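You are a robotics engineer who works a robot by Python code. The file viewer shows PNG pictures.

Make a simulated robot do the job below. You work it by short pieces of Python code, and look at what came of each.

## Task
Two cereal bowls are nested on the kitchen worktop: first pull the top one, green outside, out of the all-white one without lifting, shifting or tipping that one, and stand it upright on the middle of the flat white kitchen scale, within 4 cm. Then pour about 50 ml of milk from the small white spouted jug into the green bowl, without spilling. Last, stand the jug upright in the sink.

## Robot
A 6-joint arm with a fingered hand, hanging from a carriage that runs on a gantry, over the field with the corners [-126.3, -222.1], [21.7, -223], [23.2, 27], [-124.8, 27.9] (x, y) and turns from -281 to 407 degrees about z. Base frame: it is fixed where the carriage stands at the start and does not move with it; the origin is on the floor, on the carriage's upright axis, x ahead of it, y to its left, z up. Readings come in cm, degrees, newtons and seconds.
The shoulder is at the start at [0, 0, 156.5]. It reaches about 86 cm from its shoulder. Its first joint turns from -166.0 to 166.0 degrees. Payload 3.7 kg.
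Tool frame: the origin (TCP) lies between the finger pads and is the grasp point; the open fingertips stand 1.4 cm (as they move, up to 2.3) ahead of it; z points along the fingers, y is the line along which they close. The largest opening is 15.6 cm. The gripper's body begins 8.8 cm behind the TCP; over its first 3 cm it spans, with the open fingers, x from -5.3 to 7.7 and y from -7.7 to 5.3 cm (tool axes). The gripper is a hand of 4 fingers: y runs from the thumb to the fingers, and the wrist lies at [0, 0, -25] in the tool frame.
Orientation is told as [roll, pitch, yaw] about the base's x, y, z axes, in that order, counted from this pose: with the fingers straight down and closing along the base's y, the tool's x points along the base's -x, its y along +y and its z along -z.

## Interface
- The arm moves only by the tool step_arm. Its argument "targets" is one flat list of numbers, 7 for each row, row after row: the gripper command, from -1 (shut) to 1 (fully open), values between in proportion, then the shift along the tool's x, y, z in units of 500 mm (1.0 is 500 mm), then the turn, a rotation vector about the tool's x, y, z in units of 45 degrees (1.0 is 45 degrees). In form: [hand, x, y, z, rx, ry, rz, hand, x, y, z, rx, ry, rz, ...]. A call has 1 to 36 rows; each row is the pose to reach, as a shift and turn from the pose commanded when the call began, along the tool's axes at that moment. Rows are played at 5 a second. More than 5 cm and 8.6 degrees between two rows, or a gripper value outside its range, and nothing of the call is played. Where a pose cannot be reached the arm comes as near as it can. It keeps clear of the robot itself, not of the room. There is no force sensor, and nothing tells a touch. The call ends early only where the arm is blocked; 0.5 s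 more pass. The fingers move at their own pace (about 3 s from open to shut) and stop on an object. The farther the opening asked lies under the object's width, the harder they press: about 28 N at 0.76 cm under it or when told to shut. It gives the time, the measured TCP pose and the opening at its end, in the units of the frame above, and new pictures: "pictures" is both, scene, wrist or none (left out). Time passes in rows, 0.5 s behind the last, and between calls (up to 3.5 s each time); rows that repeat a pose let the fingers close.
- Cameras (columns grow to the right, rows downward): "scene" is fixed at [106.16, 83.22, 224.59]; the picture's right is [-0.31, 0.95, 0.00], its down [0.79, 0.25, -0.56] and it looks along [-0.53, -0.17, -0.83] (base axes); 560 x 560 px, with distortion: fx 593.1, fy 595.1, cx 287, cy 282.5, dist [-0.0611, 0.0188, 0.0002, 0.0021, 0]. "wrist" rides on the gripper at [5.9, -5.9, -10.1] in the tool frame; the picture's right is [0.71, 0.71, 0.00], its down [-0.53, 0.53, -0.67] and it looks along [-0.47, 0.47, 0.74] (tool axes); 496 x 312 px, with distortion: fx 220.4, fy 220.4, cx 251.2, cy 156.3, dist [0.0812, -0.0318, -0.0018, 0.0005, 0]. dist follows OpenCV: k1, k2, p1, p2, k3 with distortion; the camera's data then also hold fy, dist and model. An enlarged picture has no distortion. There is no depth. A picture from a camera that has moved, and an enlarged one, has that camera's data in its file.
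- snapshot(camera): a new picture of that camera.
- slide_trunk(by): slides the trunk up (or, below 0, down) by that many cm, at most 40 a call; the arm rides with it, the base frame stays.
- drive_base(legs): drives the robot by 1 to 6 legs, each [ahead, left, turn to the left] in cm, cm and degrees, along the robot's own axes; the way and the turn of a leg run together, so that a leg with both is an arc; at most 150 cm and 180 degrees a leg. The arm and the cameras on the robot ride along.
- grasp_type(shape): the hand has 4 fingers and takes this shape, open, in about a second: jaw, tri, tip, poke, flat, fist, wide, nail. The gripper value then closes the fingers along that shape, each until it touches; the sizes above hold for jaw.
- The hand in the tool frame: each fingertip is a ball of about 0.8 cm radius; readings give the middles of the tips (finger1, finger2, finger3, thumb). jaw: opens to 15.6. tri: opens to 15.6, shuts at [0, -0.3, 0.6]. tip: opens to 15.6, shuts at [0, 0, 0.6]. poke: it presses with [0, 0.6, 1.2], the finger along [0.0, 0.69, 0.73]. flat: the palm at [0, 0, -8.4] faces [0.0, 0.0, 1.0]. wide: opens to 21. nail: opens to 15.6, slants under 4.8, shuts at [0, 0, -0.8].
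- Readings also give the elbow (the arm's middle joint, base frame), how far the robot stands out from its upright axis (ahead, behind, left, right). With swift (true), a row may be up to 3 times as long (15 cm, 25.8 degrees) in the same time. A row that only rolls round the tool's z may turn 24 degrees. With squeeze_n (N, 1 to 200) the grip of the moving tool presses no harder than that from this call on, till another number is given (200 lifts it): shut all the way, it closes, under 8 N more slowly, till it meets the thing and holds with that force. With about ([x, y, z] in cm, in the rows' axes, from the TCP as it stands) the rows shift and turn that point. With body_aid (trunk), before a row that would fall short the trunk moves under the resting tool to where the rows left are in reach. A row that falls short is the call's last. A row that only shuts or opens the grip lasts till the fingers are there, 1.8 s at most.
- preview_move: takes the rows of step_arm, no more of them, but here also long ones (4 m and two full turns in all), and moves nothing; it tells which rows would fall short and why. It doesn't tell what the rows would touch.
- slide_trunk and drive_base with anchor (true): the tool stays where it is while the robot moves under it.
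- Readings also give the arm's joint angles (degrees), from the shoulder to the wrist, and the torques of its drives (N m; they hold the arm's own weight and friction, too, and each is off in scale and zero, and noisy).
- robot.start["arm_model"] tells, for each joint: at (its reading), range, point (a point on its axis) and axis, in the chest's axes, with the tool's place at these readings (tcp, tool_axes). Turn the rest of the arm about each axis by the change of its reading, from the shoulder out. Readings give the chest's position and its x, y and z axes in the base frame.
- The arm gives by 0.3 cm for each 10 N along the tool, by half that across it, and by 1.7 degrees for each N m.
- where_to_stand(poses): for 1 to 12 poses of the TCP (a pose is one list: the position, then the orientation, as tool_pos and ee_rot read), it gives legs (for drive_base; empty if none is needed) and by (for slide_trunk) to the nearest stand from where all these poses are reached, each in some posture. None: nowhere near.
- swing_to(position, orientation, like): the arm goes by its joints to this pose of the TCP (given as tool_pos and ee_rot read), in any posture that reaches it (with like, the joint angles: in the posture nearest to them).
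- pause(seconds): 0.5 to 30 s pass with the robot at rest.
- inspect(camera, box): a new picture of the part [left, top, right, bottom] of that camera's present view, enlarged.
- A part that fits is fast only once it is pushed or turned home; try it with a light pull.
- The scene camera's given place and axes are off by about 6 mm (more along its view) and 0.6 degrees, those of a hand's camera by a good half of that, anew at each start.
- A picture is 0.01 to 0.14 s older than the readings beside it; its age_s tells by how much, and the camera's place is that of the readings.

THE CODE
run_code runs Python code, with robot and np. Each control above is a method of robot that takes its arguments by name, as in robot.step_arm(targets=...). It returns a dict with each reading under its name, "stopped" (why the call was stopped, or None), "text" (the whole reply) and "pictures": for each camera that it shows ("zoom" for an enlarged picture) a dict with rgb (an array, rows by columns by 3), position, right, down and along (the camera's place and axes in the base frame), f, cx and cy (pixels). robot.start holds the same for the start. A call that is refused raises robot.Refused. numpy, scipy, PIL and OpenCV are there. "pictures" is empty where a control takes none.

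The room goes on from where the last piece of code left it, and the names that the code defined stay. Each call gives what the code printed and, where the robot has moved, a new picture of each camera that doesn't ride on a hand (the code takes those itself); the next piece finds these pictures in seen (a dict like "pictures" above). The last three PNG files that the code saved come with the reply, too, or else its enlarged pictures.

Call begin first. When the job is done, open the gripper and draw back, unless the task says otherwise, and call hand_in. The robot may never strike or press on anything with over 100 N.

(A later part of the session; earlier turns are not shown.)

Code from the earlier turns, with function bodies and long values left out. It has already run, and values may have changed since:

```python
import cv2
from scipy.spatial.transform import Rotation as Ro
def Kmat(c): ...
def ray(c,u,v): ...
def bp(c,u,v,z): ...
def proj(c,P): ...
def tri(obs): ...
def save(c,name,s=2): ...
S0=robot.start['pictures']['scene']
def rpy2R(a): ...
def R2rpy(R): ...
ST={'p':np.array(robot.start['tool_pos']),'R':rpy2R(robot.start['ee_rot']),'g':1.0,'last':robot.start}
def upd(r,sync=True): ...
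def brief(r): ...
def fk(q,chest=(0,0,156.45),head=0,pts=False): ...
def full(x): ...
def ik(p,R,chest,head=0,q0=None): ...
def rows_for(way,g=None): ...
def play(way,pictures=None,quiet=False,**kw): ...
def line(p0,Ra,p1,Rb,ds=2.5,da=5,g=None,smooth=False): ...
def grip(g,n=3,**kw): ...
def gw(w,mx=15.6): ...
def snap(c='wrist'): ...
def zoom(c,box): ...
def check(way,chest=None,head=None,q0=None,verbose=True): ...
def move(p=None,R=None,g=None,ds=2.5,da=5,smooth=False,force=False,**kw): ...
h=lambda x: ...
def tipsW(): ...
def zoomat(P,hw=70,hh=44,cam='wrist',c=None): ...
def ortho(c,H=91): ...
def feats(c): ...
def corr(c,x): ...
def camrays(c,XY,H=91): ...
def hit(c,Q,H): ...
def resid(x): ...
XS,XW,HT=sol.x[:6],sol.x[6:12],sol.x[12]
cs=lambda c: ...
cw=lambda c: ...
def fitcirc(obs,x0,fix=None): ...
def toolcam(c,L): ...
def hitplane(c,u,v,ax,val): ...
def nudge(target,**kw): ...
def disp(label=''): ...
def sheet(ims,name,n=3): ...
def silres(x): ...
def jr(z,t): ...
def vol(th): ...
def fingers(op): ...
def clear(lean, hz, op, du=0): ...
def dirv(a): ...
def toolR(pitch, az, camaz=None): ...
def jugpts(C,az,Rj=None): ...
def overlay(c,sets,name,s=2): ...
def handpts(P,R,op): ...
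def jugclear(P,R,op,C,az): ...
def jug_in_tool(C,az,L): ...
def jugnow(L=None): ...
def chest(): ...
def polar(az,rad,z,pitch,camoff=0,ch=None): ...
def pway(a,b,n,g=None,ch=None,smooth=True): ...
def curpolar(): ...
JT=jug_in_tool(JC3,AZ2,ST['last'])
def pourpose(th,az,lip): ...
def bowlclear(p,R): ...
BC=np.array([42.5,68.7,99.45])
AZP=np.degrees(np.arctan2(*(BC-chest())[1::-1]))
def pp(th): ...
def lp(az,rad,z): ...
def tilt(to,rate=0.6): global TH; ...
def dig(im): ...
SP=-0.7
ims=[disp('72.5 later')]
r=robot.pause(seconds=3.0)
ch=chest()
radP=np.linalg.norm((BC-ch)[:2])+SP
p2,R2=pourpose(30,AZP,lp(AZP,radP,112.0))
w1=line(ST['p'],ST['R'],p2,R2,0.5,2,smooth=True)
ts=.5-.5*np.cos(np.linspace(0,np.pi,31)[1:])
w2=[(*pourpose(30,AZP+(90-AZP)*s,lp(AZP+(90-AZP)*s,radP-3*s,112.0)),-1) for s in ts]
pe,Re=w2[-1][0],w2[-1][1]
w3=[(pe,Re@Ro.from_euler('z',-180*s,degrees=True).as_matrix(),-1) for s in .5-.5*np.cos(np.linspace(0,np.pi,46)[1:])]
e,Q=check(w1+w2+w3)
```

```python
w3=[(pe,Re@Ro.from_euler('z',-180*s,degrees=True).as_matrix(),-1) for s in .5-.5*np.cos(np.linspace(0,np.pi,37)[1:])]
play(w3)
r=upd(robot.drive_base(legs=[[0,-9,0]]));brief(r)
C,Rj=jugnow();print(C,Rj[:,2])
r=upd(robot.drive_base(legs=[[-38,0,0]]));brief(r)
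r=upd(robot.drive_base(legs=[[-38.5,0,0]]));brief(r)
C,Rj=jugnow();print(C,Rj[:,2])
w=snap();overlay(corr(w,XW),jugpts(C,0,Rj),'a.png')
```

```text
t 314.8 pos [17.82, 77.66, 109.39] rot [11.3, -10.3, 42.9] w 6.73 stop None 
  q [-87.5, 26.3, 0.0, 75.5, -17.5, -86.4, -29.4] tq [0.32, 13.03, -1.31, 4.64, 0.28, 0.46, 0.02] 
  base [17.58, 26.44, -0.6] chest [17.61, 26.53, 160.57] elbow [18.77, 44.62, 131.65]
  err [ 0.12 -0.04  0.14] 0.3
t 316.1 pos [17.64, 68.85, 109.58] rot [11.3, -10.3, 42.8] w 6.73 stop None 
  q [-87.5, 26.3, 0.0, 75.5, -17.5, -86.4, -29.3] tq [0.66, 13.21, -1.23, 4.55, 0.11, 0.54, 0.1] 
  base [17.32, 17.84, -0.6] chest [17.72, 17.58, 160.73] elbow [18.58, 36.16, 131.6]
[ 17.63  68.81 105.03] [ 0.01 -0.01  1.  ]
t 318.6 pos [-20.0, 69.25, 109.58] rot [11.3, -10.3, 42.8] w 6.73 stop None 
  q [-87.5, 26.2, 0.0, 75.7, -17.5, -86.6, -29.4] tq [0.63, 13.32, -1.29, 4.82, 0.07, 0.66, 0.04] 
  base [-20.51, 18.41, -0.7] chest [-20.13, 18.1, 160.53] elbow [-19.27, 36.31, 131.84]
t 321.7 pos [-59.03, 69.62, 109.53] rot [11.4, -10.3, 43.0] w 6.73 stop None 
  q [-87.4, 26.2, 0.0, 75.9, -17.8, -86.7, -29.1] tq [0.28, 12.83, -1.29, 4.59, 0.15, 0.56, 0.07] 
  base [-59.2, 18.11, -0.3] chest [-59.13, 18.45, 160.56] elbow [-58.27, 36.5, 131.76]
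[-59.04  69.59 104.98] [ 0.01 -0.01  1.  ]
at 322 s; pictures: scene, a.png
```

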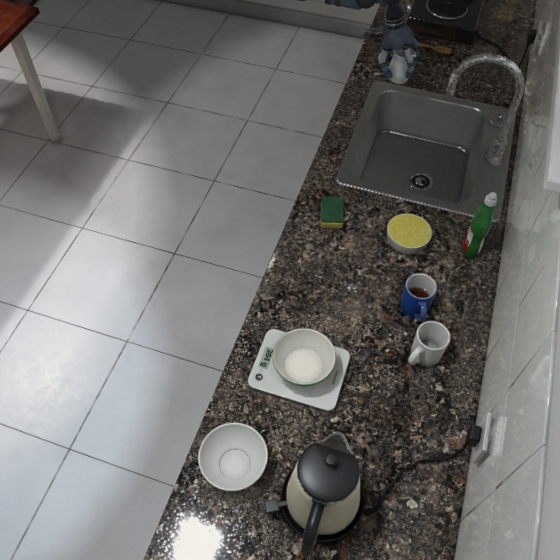

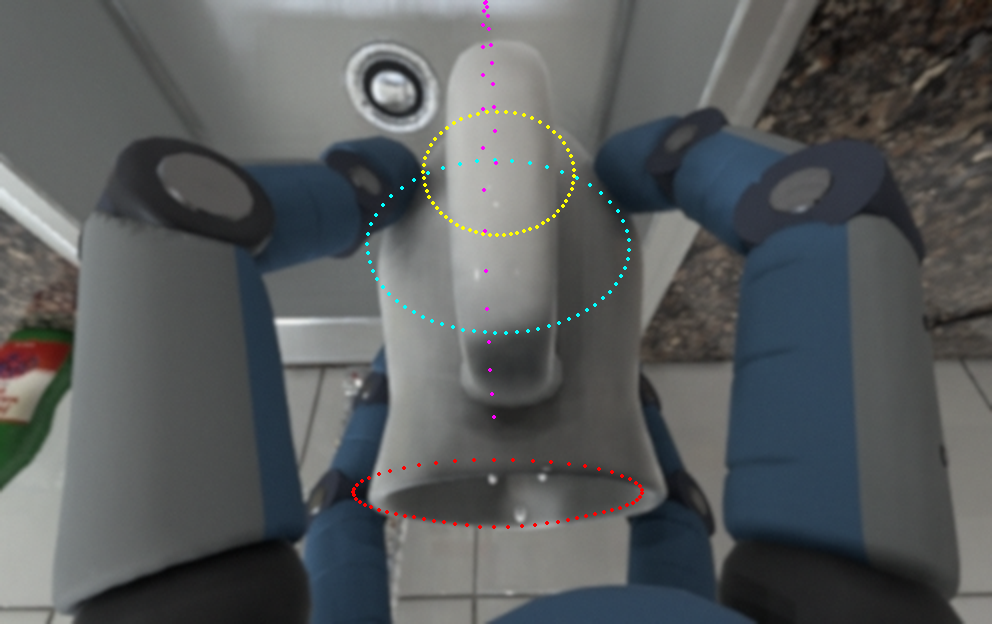

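```python
c=corr(w,XW)
print('tap',[hitplane(c,394,560,1,y_) for y_ in (105,)],hitplane(c,352,384,1,105.5),'drain',bp(c,h(392),h(87),73.7))
Ru=Ro.from_euler('z',90,degrees=True).as_matrix()@JT[1].T
def jugpose(C): return np.array(C)-Ru@JT[0],Ru
r=upd(robot.drive_base(legs=[[0,8,0]]));brief(r)
p_,R_=jugpose([-59.3,80.3,99.5])
move(p_,R_,ds=0.8,da=1,smooth=True)
pf,_=jugpose([-59.3,80.3,73.5])
for zc in (138,136,134):
    ch=chest();ch[2]=zc;print(zc,ik(pf,Ru,ch,-0.3,ST['last']['joint angles']))
w=snap();save(w,'a.png')
Zb=zoomat([-55,82,100],80,80,'scene',c=cs(S0));save(Zb,'b.png')
```

```text
tap [array([-48.8 , 105.  , 113.34])] [-41.76 105.5   96.07] drain [-48.39  84.48  73.7 ]
t 323.0 pos [-59.05, 77.67, 109.61] rot [11.3, -10.4, 43.0] w 6.73 stop None 
  q [-87.4, 26.1, 0.0, 76.0, -18.2, -86.8, -28.7] tq [0.66, 12.81, -1.49, 4.81, 0.15, 0.62, 0.0] 
  base [-59.07, 26.43, -0.4] chest [-59.08, 26.48, 160.65] elbow [-58.15, 44.31, 131.88]
t 326.1 pos [-59.26, 80.41, 104.17] rot [10.4, -10.5, 43.2] w 6.73 stop None 
  q [-91.1, 32.5, 0.0, 52.9, 1.5, -70.6, -45.0] tq [0.76, 13.96, -1.49, 4.83, 0.08, 0.55, 0.04] 
  base [-59.07, 26.47, -0.4] chest [-59.08, 26.51, 160.7] elbow [-59.31, 47.78, 133.81]
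  err [0.07 0.03 0.12] 0.28
138 (array([-90.74,  36.03,   0.  ,  38.71,   0.5 , -60.02, -44.14]), np.float64(1.9129529329221452e-14))
136 (array([-90.77,  33.77,   0.  ,  47.52,   0.64, -66.56, -44.28]), np.float64(8.782346201581952e-14))
134 (array([-90.8 ,  32.48,   0.  ,  54.27,   0.85, -72.02, -44.47]), np.float64(8.622333014210335e-15))
at 326 s; pictures: scene, a.png, b.png
```

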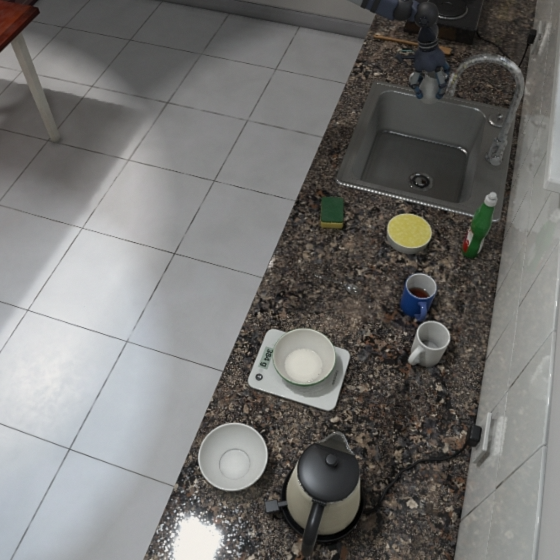

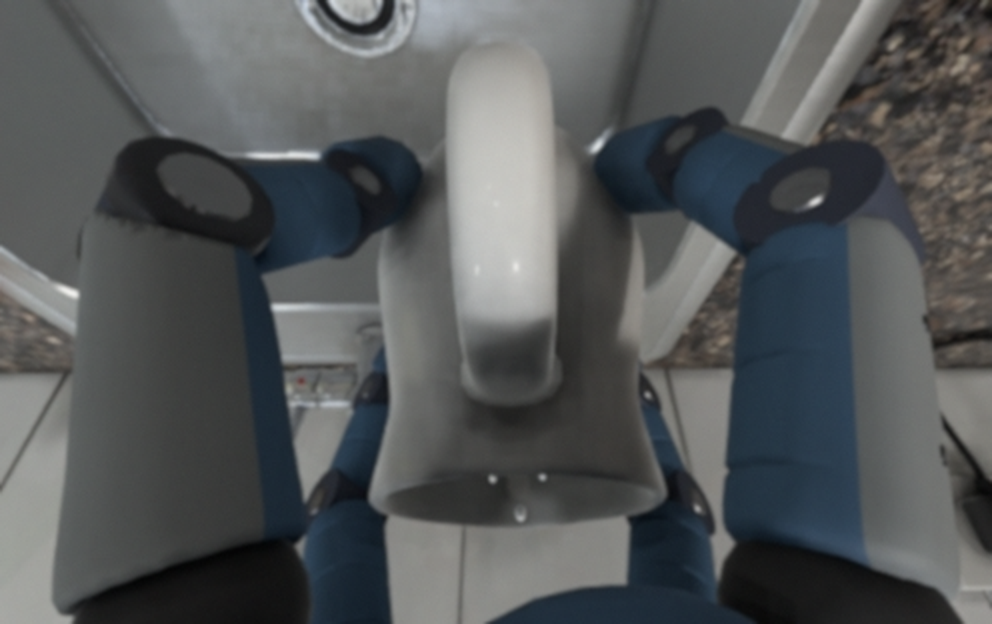

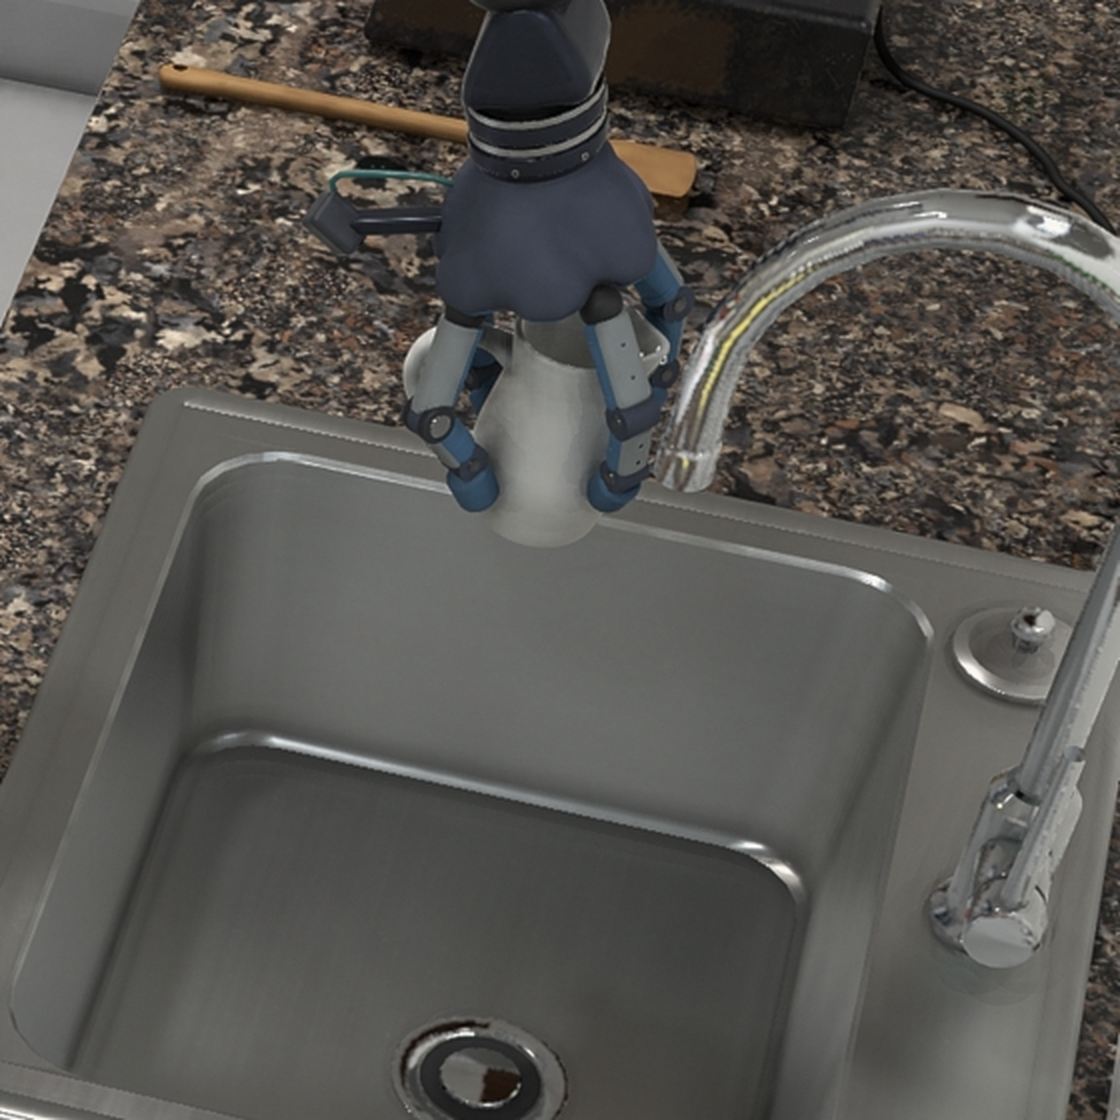

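```python
r=upd(robot.slide_trunk(by=-12));brief(r)
r=upd(robot.slide_trunk(by=-9.5));brief(r)
r=robot.slide_trunk(by=-3.5,anchor=True);upd(r);brief(r)
print(jugnow())
w=snap();save(w,'a.png')
Zb=zoomat([-59,80,84],70,70,'scene',c=cs(S0));save(Zb,'b.png')
```

```text
t 328.2 pos [-59.3, 80.38, 92.31] rot [10.4, -10.5, 43.3] w 6.73 stop None 
  q [-91.2, 32.5, 0.0, 52.9, 1.5, -70.6, -45.0] tq [0.5, 14.2, -1.4, 4.5, 0.09, 0.74, 0.04] 
  base [-59.07, 26.47, -0.4] chest [-59.17, 26.7, 148.79] elbow [-59.22, 47.58, 122.39]
t 329.9 pos [-59.34, 80.44, 82.64] rot [10.4, -10.5, 43.3] w 6.73 stop None 
  q [-91.1, 32.6, 0.0, 52.9, 1.5, -70.7, -45.0] tq [0.72, 14.26, -1.41, 4.54, 0.01, 0.68, 0.06] 
  base [-59.07, 26.47, -0.4] chest [-59.04, 26.64, 139.2] elbow [-59.41, 47.97, 112.57]
t 331.1 pos [-59.5, 80.3, 82.62] rot [10.4, -10.5, 43.2] w 6.73 stop None 
  q [-91.3, 31.3, 0.0, 62.2, 2.8, -78.7, -46.1] tq [0.56, 14.63, -1.3, 4.53, 0.09, 0.69, 0.0] 
  base [-59.07, 26.47, -0.4] chest [-59.18, 26.58, 135.89] elbow [-59.35, 47.5, 108.52]
(array([-59.45,  80.22,  78.07]), array([[ 0., -1., -0.],
       [ 1.,  0.,  0.],
       [-0., -0.,  1.]]))
at 331 s; pictures: scene, a.png, b.png
```

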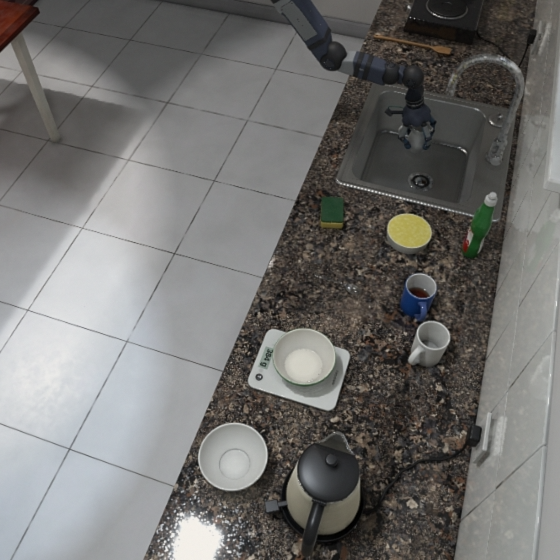

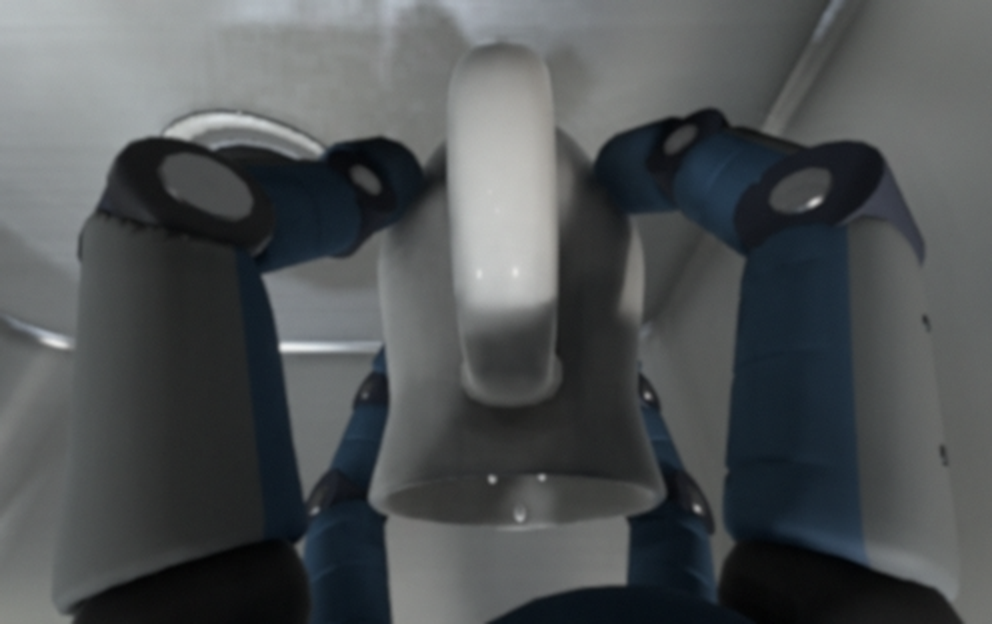

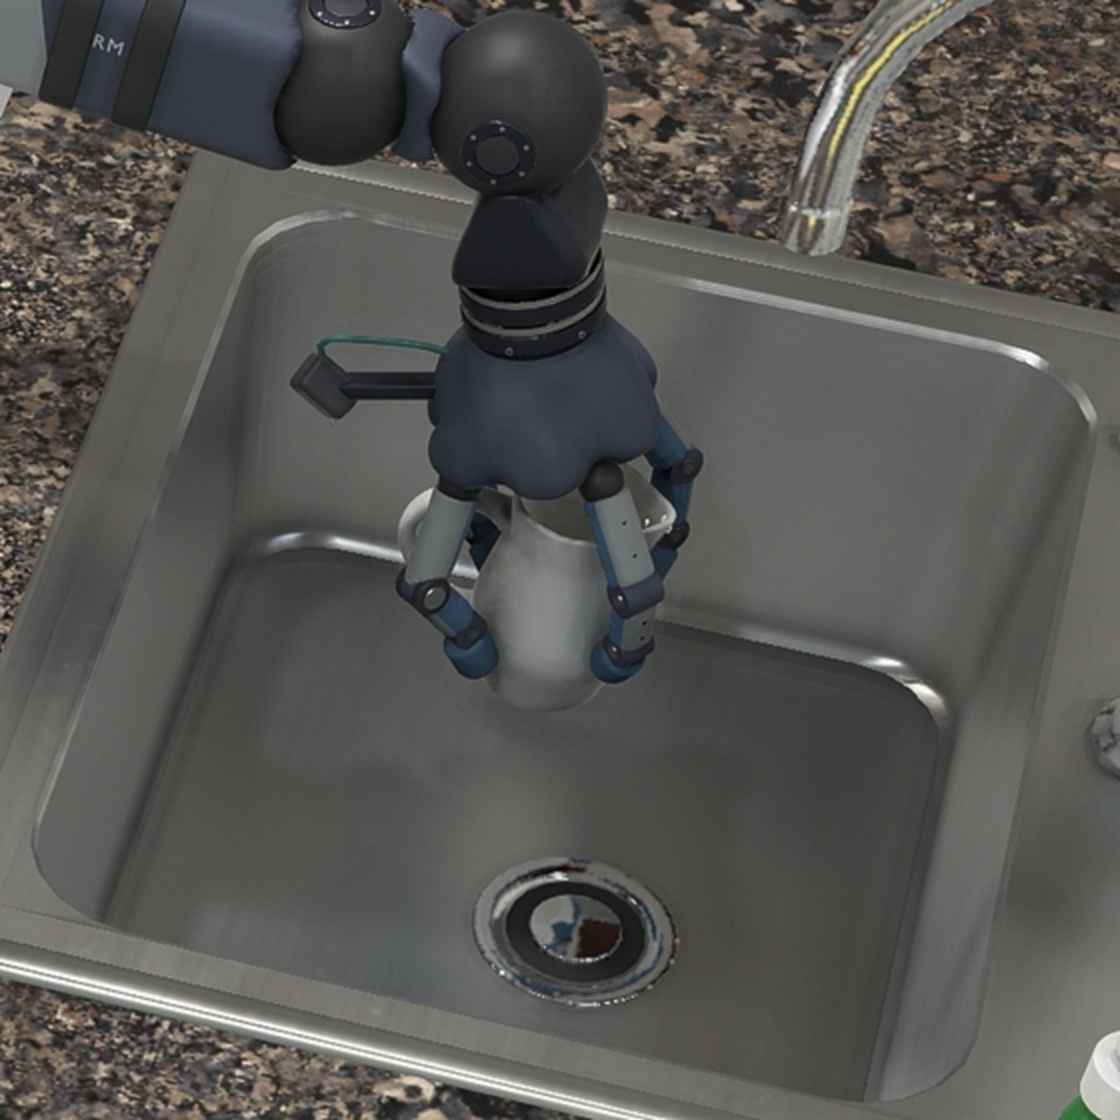

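```python
move(*jugpose([-59.4,80.25,75.8]),ds=0.4,quiet=True)
base=[]
for zb in np.arange(75.6,72.3,-0.2):
    move(*jugpose([-59.4,80.25,zb]),ds=0.1,quiet=True);L=ST['last'];tq=L['joint torques']
    s_=tq[1]+tq[3]
    print(round(zb,1),L['tool_pos'],tq[1],tq[3],tq[5],round(jugnow()[0][2],2))
    if len(base)>=2 and s_<np.median(base)-1.9: print('touch');break
    base.append(s_)
w=snap();save(w,'a.png')
Zb=zoomat([-59,80,79],50,50,'scene',c=cs(S0));save(Zb,'b.png')
```

```text
75.6 [-59.25, 80.39, 80.33] 13.85 4.9 0.58 75.78
75.4 [-59.34, 80.3, 79.98] 14.23 5.01 0.54 75.43
75.2 [-59.37, 80.27, 79.57] 14.33 4.72 0.66 75.02
75.0 [-59.21, 80.37, 79.44] 14.12 4.63 0.57 74.89
74.8 [-59.33, 80.4, 79.26] 14.38 4.47 0.69 74.71
74.6 [-59.35, 80.19, 78.95] 14.27 4.74 0.63 74.4
74.4 [-59.39, 80.39, 78.77] 13.87 4.88 0.61 74.22
74.2 [-59.19, 80.26, 78.79] 14.73 4.53 0.67 74.24
74.0 [-59.46, 80.2, 78.59] 14.08 4.5 0.58 74.04
73.8 [-59.45, 80.18, 78.43] 13.85 4.78 0.61 73.88
73.6 [-59.27, 80.37, 78.21] 13.15 4.39 0.5 73.66
73.4 [-59.27, 80.38, 78.17] 11.51 3.17 0.32 73.62
touch
at 345 s; pictures: scene, a.png, b.png
```

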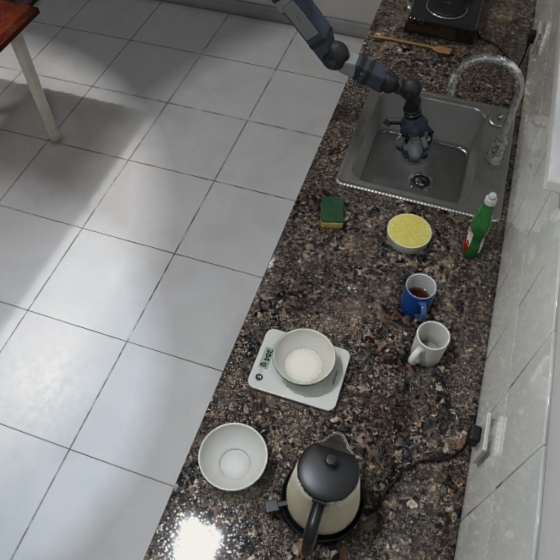

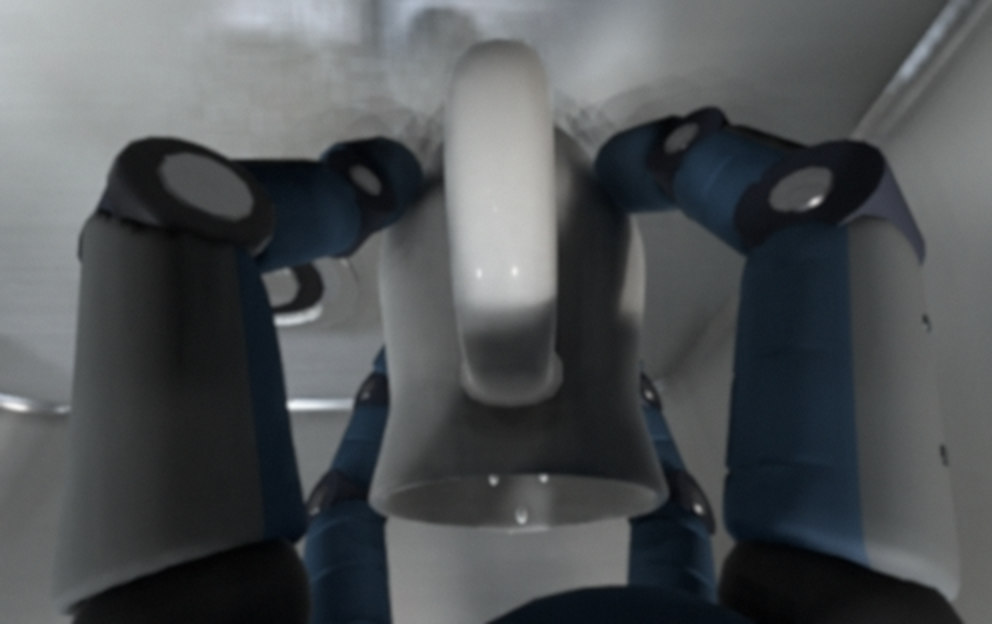

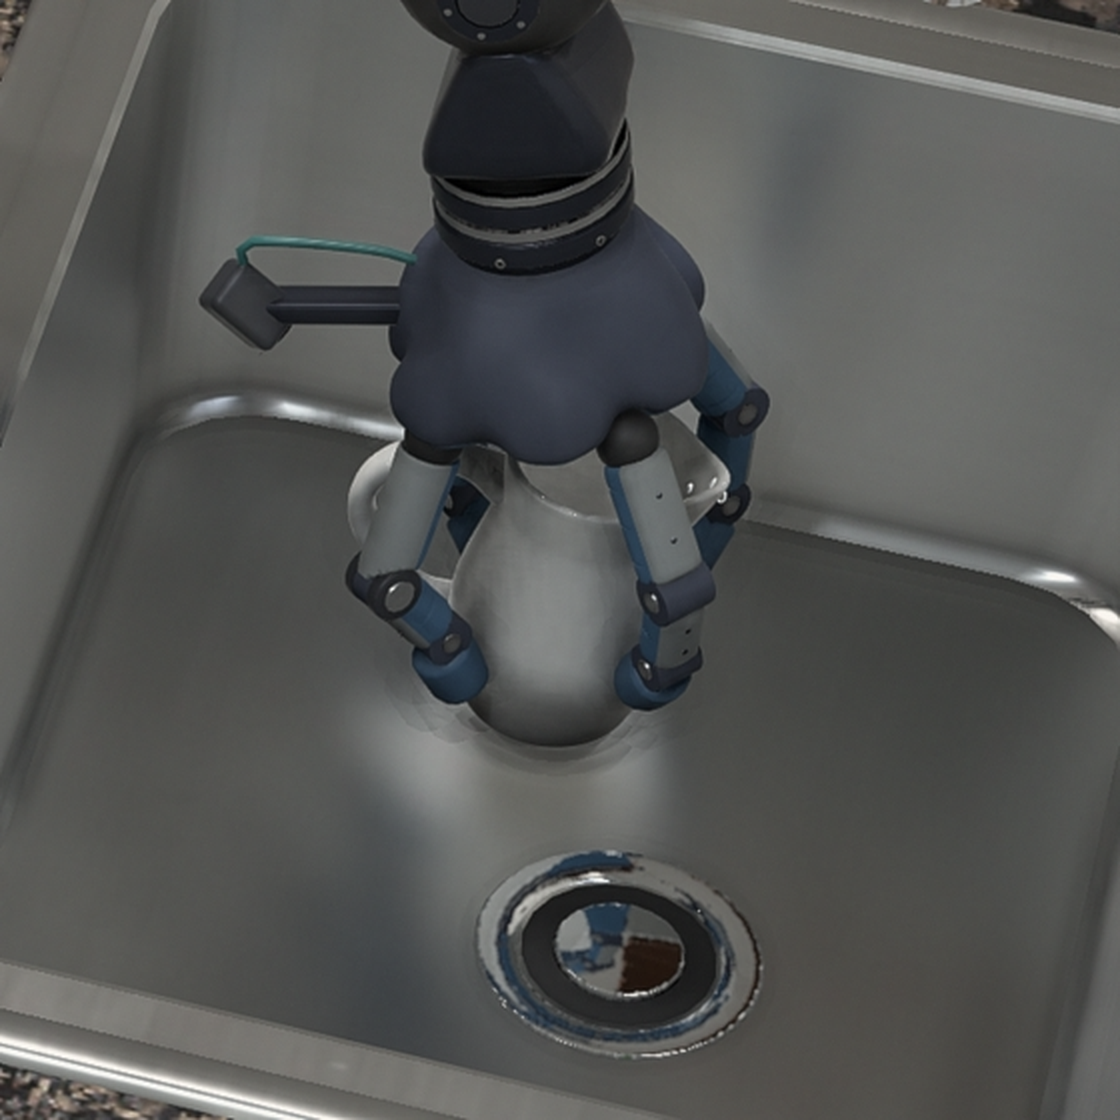

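```python
move(ST['p']+[0,0,0.08],ds=0.1,quiet=True)
grip(gw(11),3)
move(ST['p']+[0,0,7],ds=0.7,quiet=True)
r=upd(robot.slide_trunk(by=24));brief(r)
r=upd(robot.drive_base(legs=[[0,-14,0]]));brief(r)
grip(1.0,2,quiet=True)
w=snap();save(w,'a.png')
r=upd(robot.drive_base(legs=[[0,-30,0]]));brief(r)
robot.pause(seconds=3)
Zb=zoomat([-59,80,79],40,40,'scene',c=cs(S0));overlay(cs(Zb),jugpts(np.array([-59.3,80.3,73.65]),90),'b.png')
Zf=zoom('scene',[180,250,480,550]);save(Zf,'c.png')
```

```text
t 347.8 pos [-59.42, 80.14, 78.02] rot [10.7, -10.0, 43.3] w 10.91 stop None 
  q [-90.6, 33.1, 0.0, 49.0, -0.2, -67.5, -43.7] tq [0.39, 12.87, -1.21, 4.3, 0.18, 0.42, 0.05] 
  base [-59.07, 26.46, -0.4] chest [-59.19, 26.58, 135.89] elbow [-59.41, 47.99, 109.37]
  err [ 0.01 -0.19 -0.01] 0.35
t 353.5 pos [-59.39, 80.08, 108.88] rot [10.8, -10.0, 43.4] w 10.91 stop None 
  q [-90.4, 31.1, 0.0, 68.5, -1.4, -85.0, -42.7] tq [0.49, 12.98, -1.33, 4.24, 0.0, 0.28, 0.03] 
  base [-59.07, 26.47, -0.4] chest [-59.1, 26.62, 159.39] elbow [-59.01, 47.03, 132.19]
t 355.0 pos [-59.47, 66.02, 108.98] rot [10.8, -10.1, 43.3] w 10.91 stop None 
  q [-90.4, 31.1, 0.0, 68.6, -1.5, -85.0, -42.7] tq [0.36, 13.04, -1.51, 3.88, 0.0, 0.33, 0.01] 
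  base [-59.52, 12.35, -0.4] chest [-59.15, 12.35, 159.46] elbow [-59.22, 32.64, 132.03]
t 359.4 pos [-59.77, 36.52, 109.0] rot [10.8, -10.1, 43.4] w 15.48 stop None 
  q [-90.5, 31.3, 0.0, 68.3, -1.5, -84.9, -42.6] tq [0.73, 13.33, -1.42, 3.94, 0.05, 0.28, 0.06] 
  base [-59.34, -17.34, -0.5] chest [-59.26, -17.29, 159.39] elbow [-59.42, 3.46, 132.07]
at 362 s; pictures: scene, a.png, b.png, c.png
```

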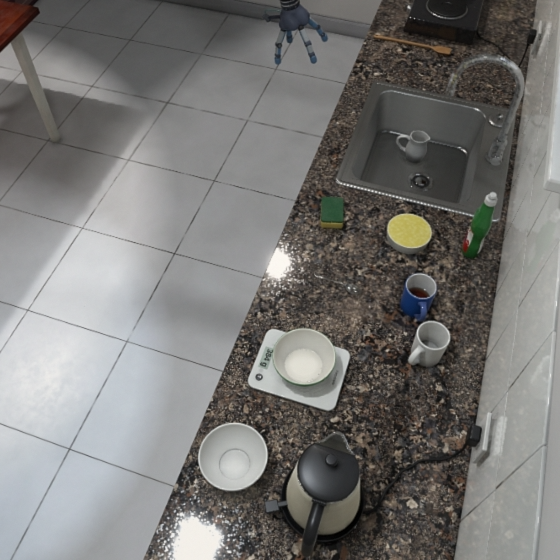

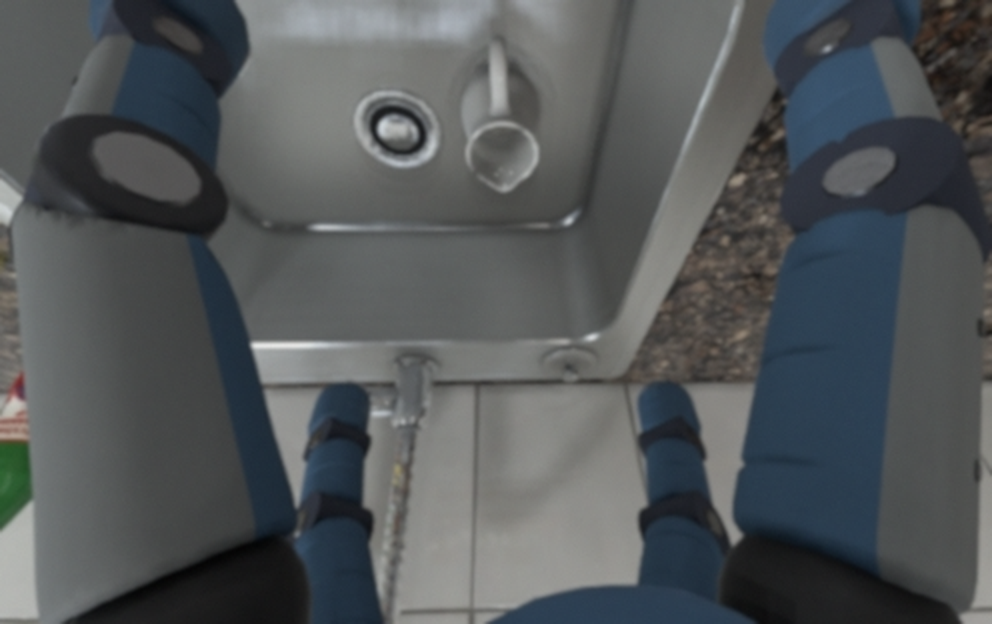

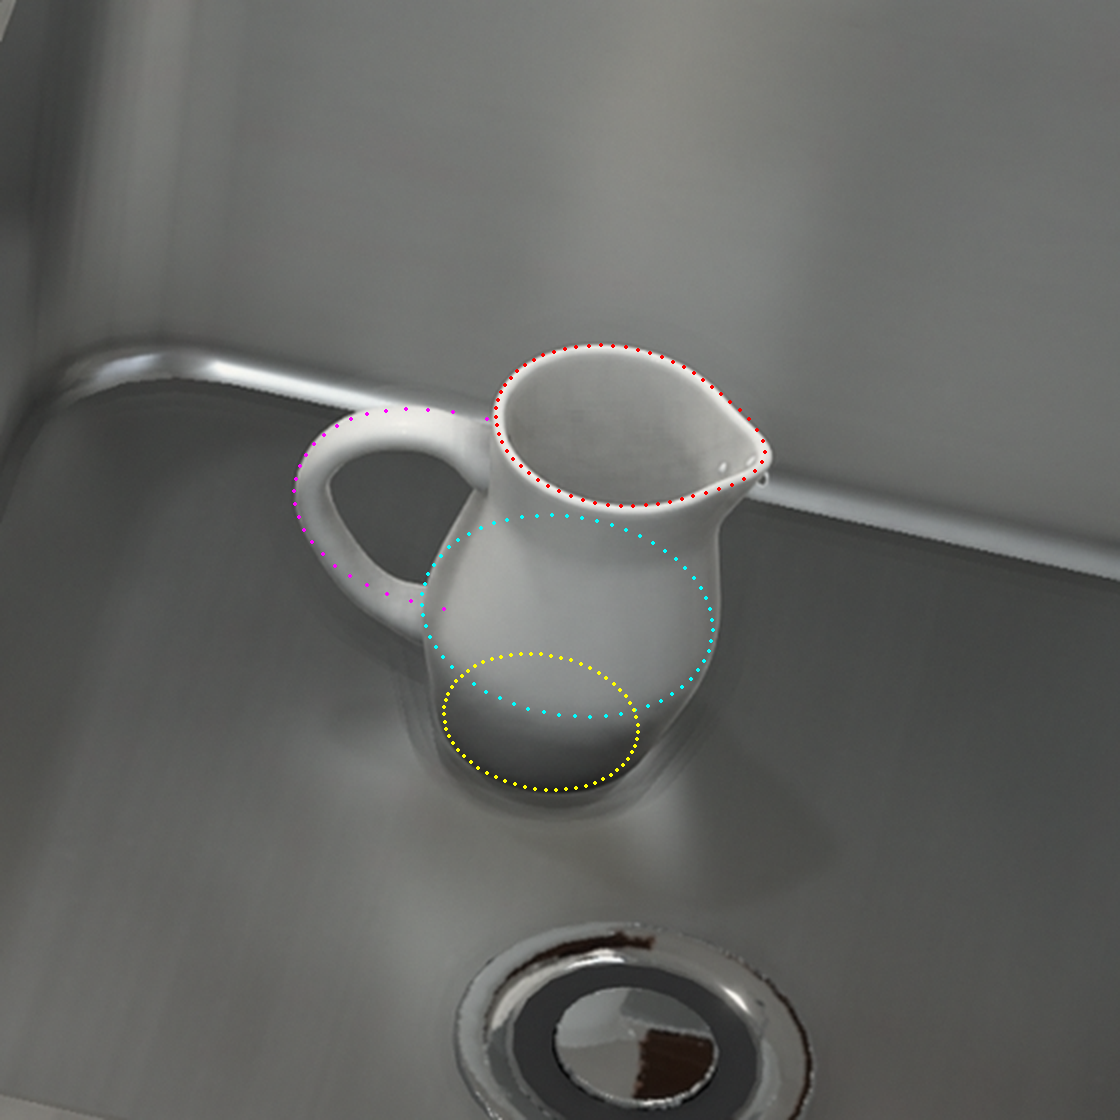

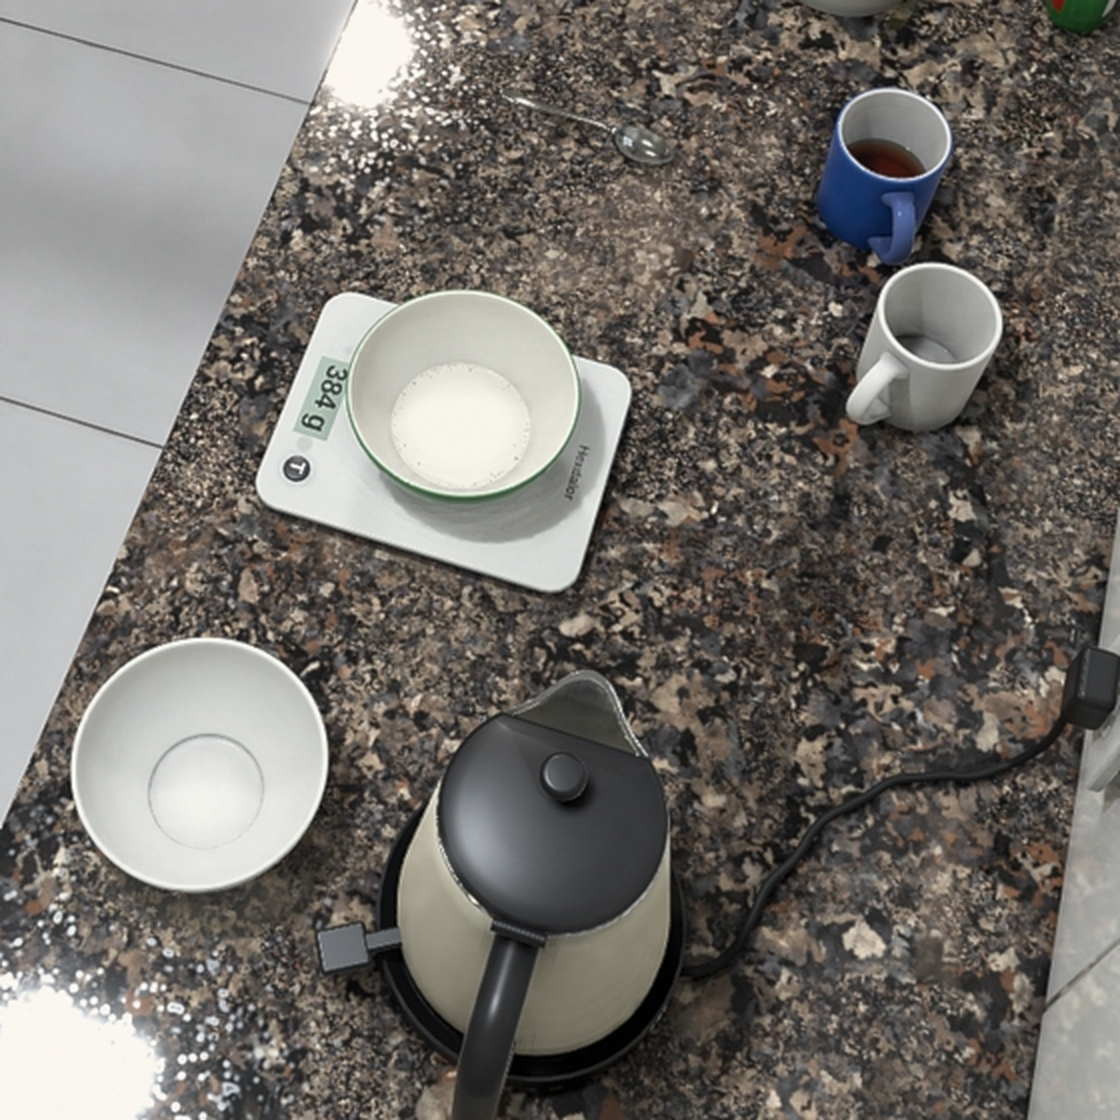

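```python
cf=cs(Zf)
print('white floor',bp(cf,h(206),h(791),91.8),'green rim',bp(cf,h(464),h(394),99.45))
Sn=snap('scene')
d=np.abs(cv2.GaussianBlur(np.array(Sn['rgb']).astype(np.float32),(0,0),1.5)-cv2.GaussianBlur(np.array(S0['rgb']).astype(np.float32),(0,0),1.5)).mean(2)
save(np.hstack([S0['rgb'],Sn['rgb'],np.repeat(np.clip(d*4,0,255)[...,None],3,2)]),'a.png',1)
```

```text
white floor [69.47 60.73 91.8 ] green rim [42.75 68.8  99.45]
at 362 s; pictures: a.png
```

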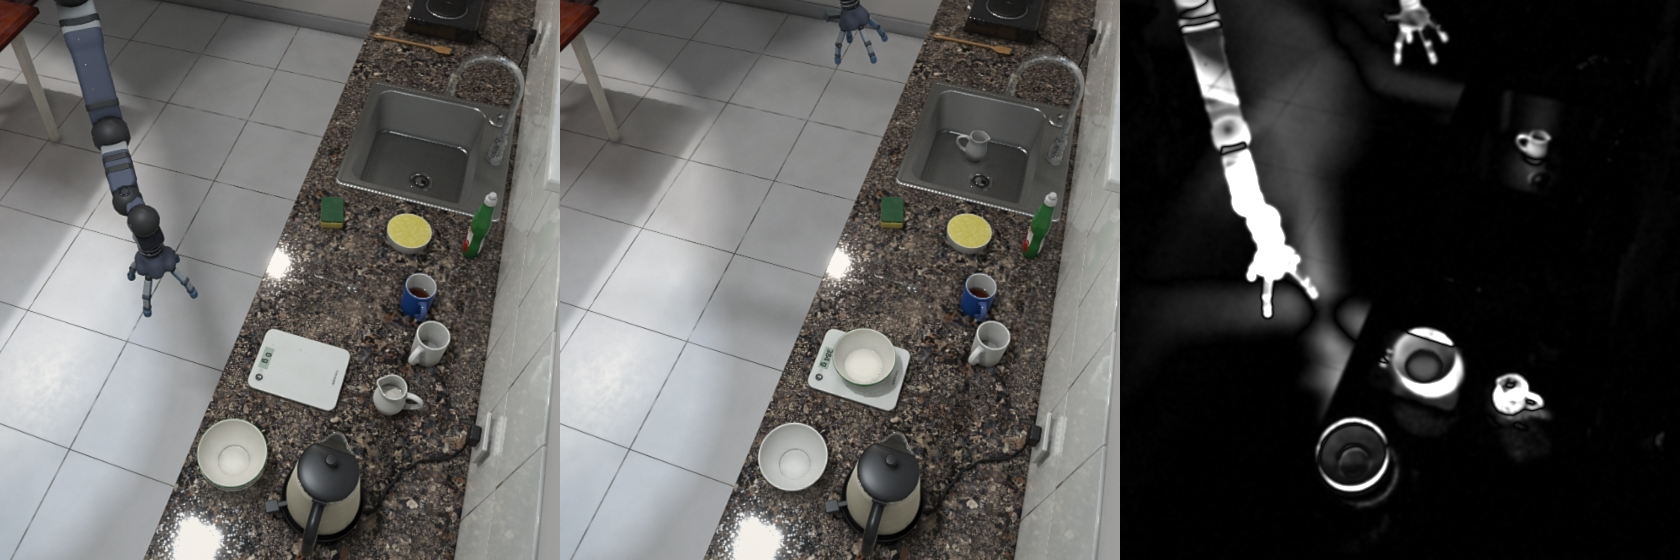

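Request:
hand_in()

```text
Handed in.
```

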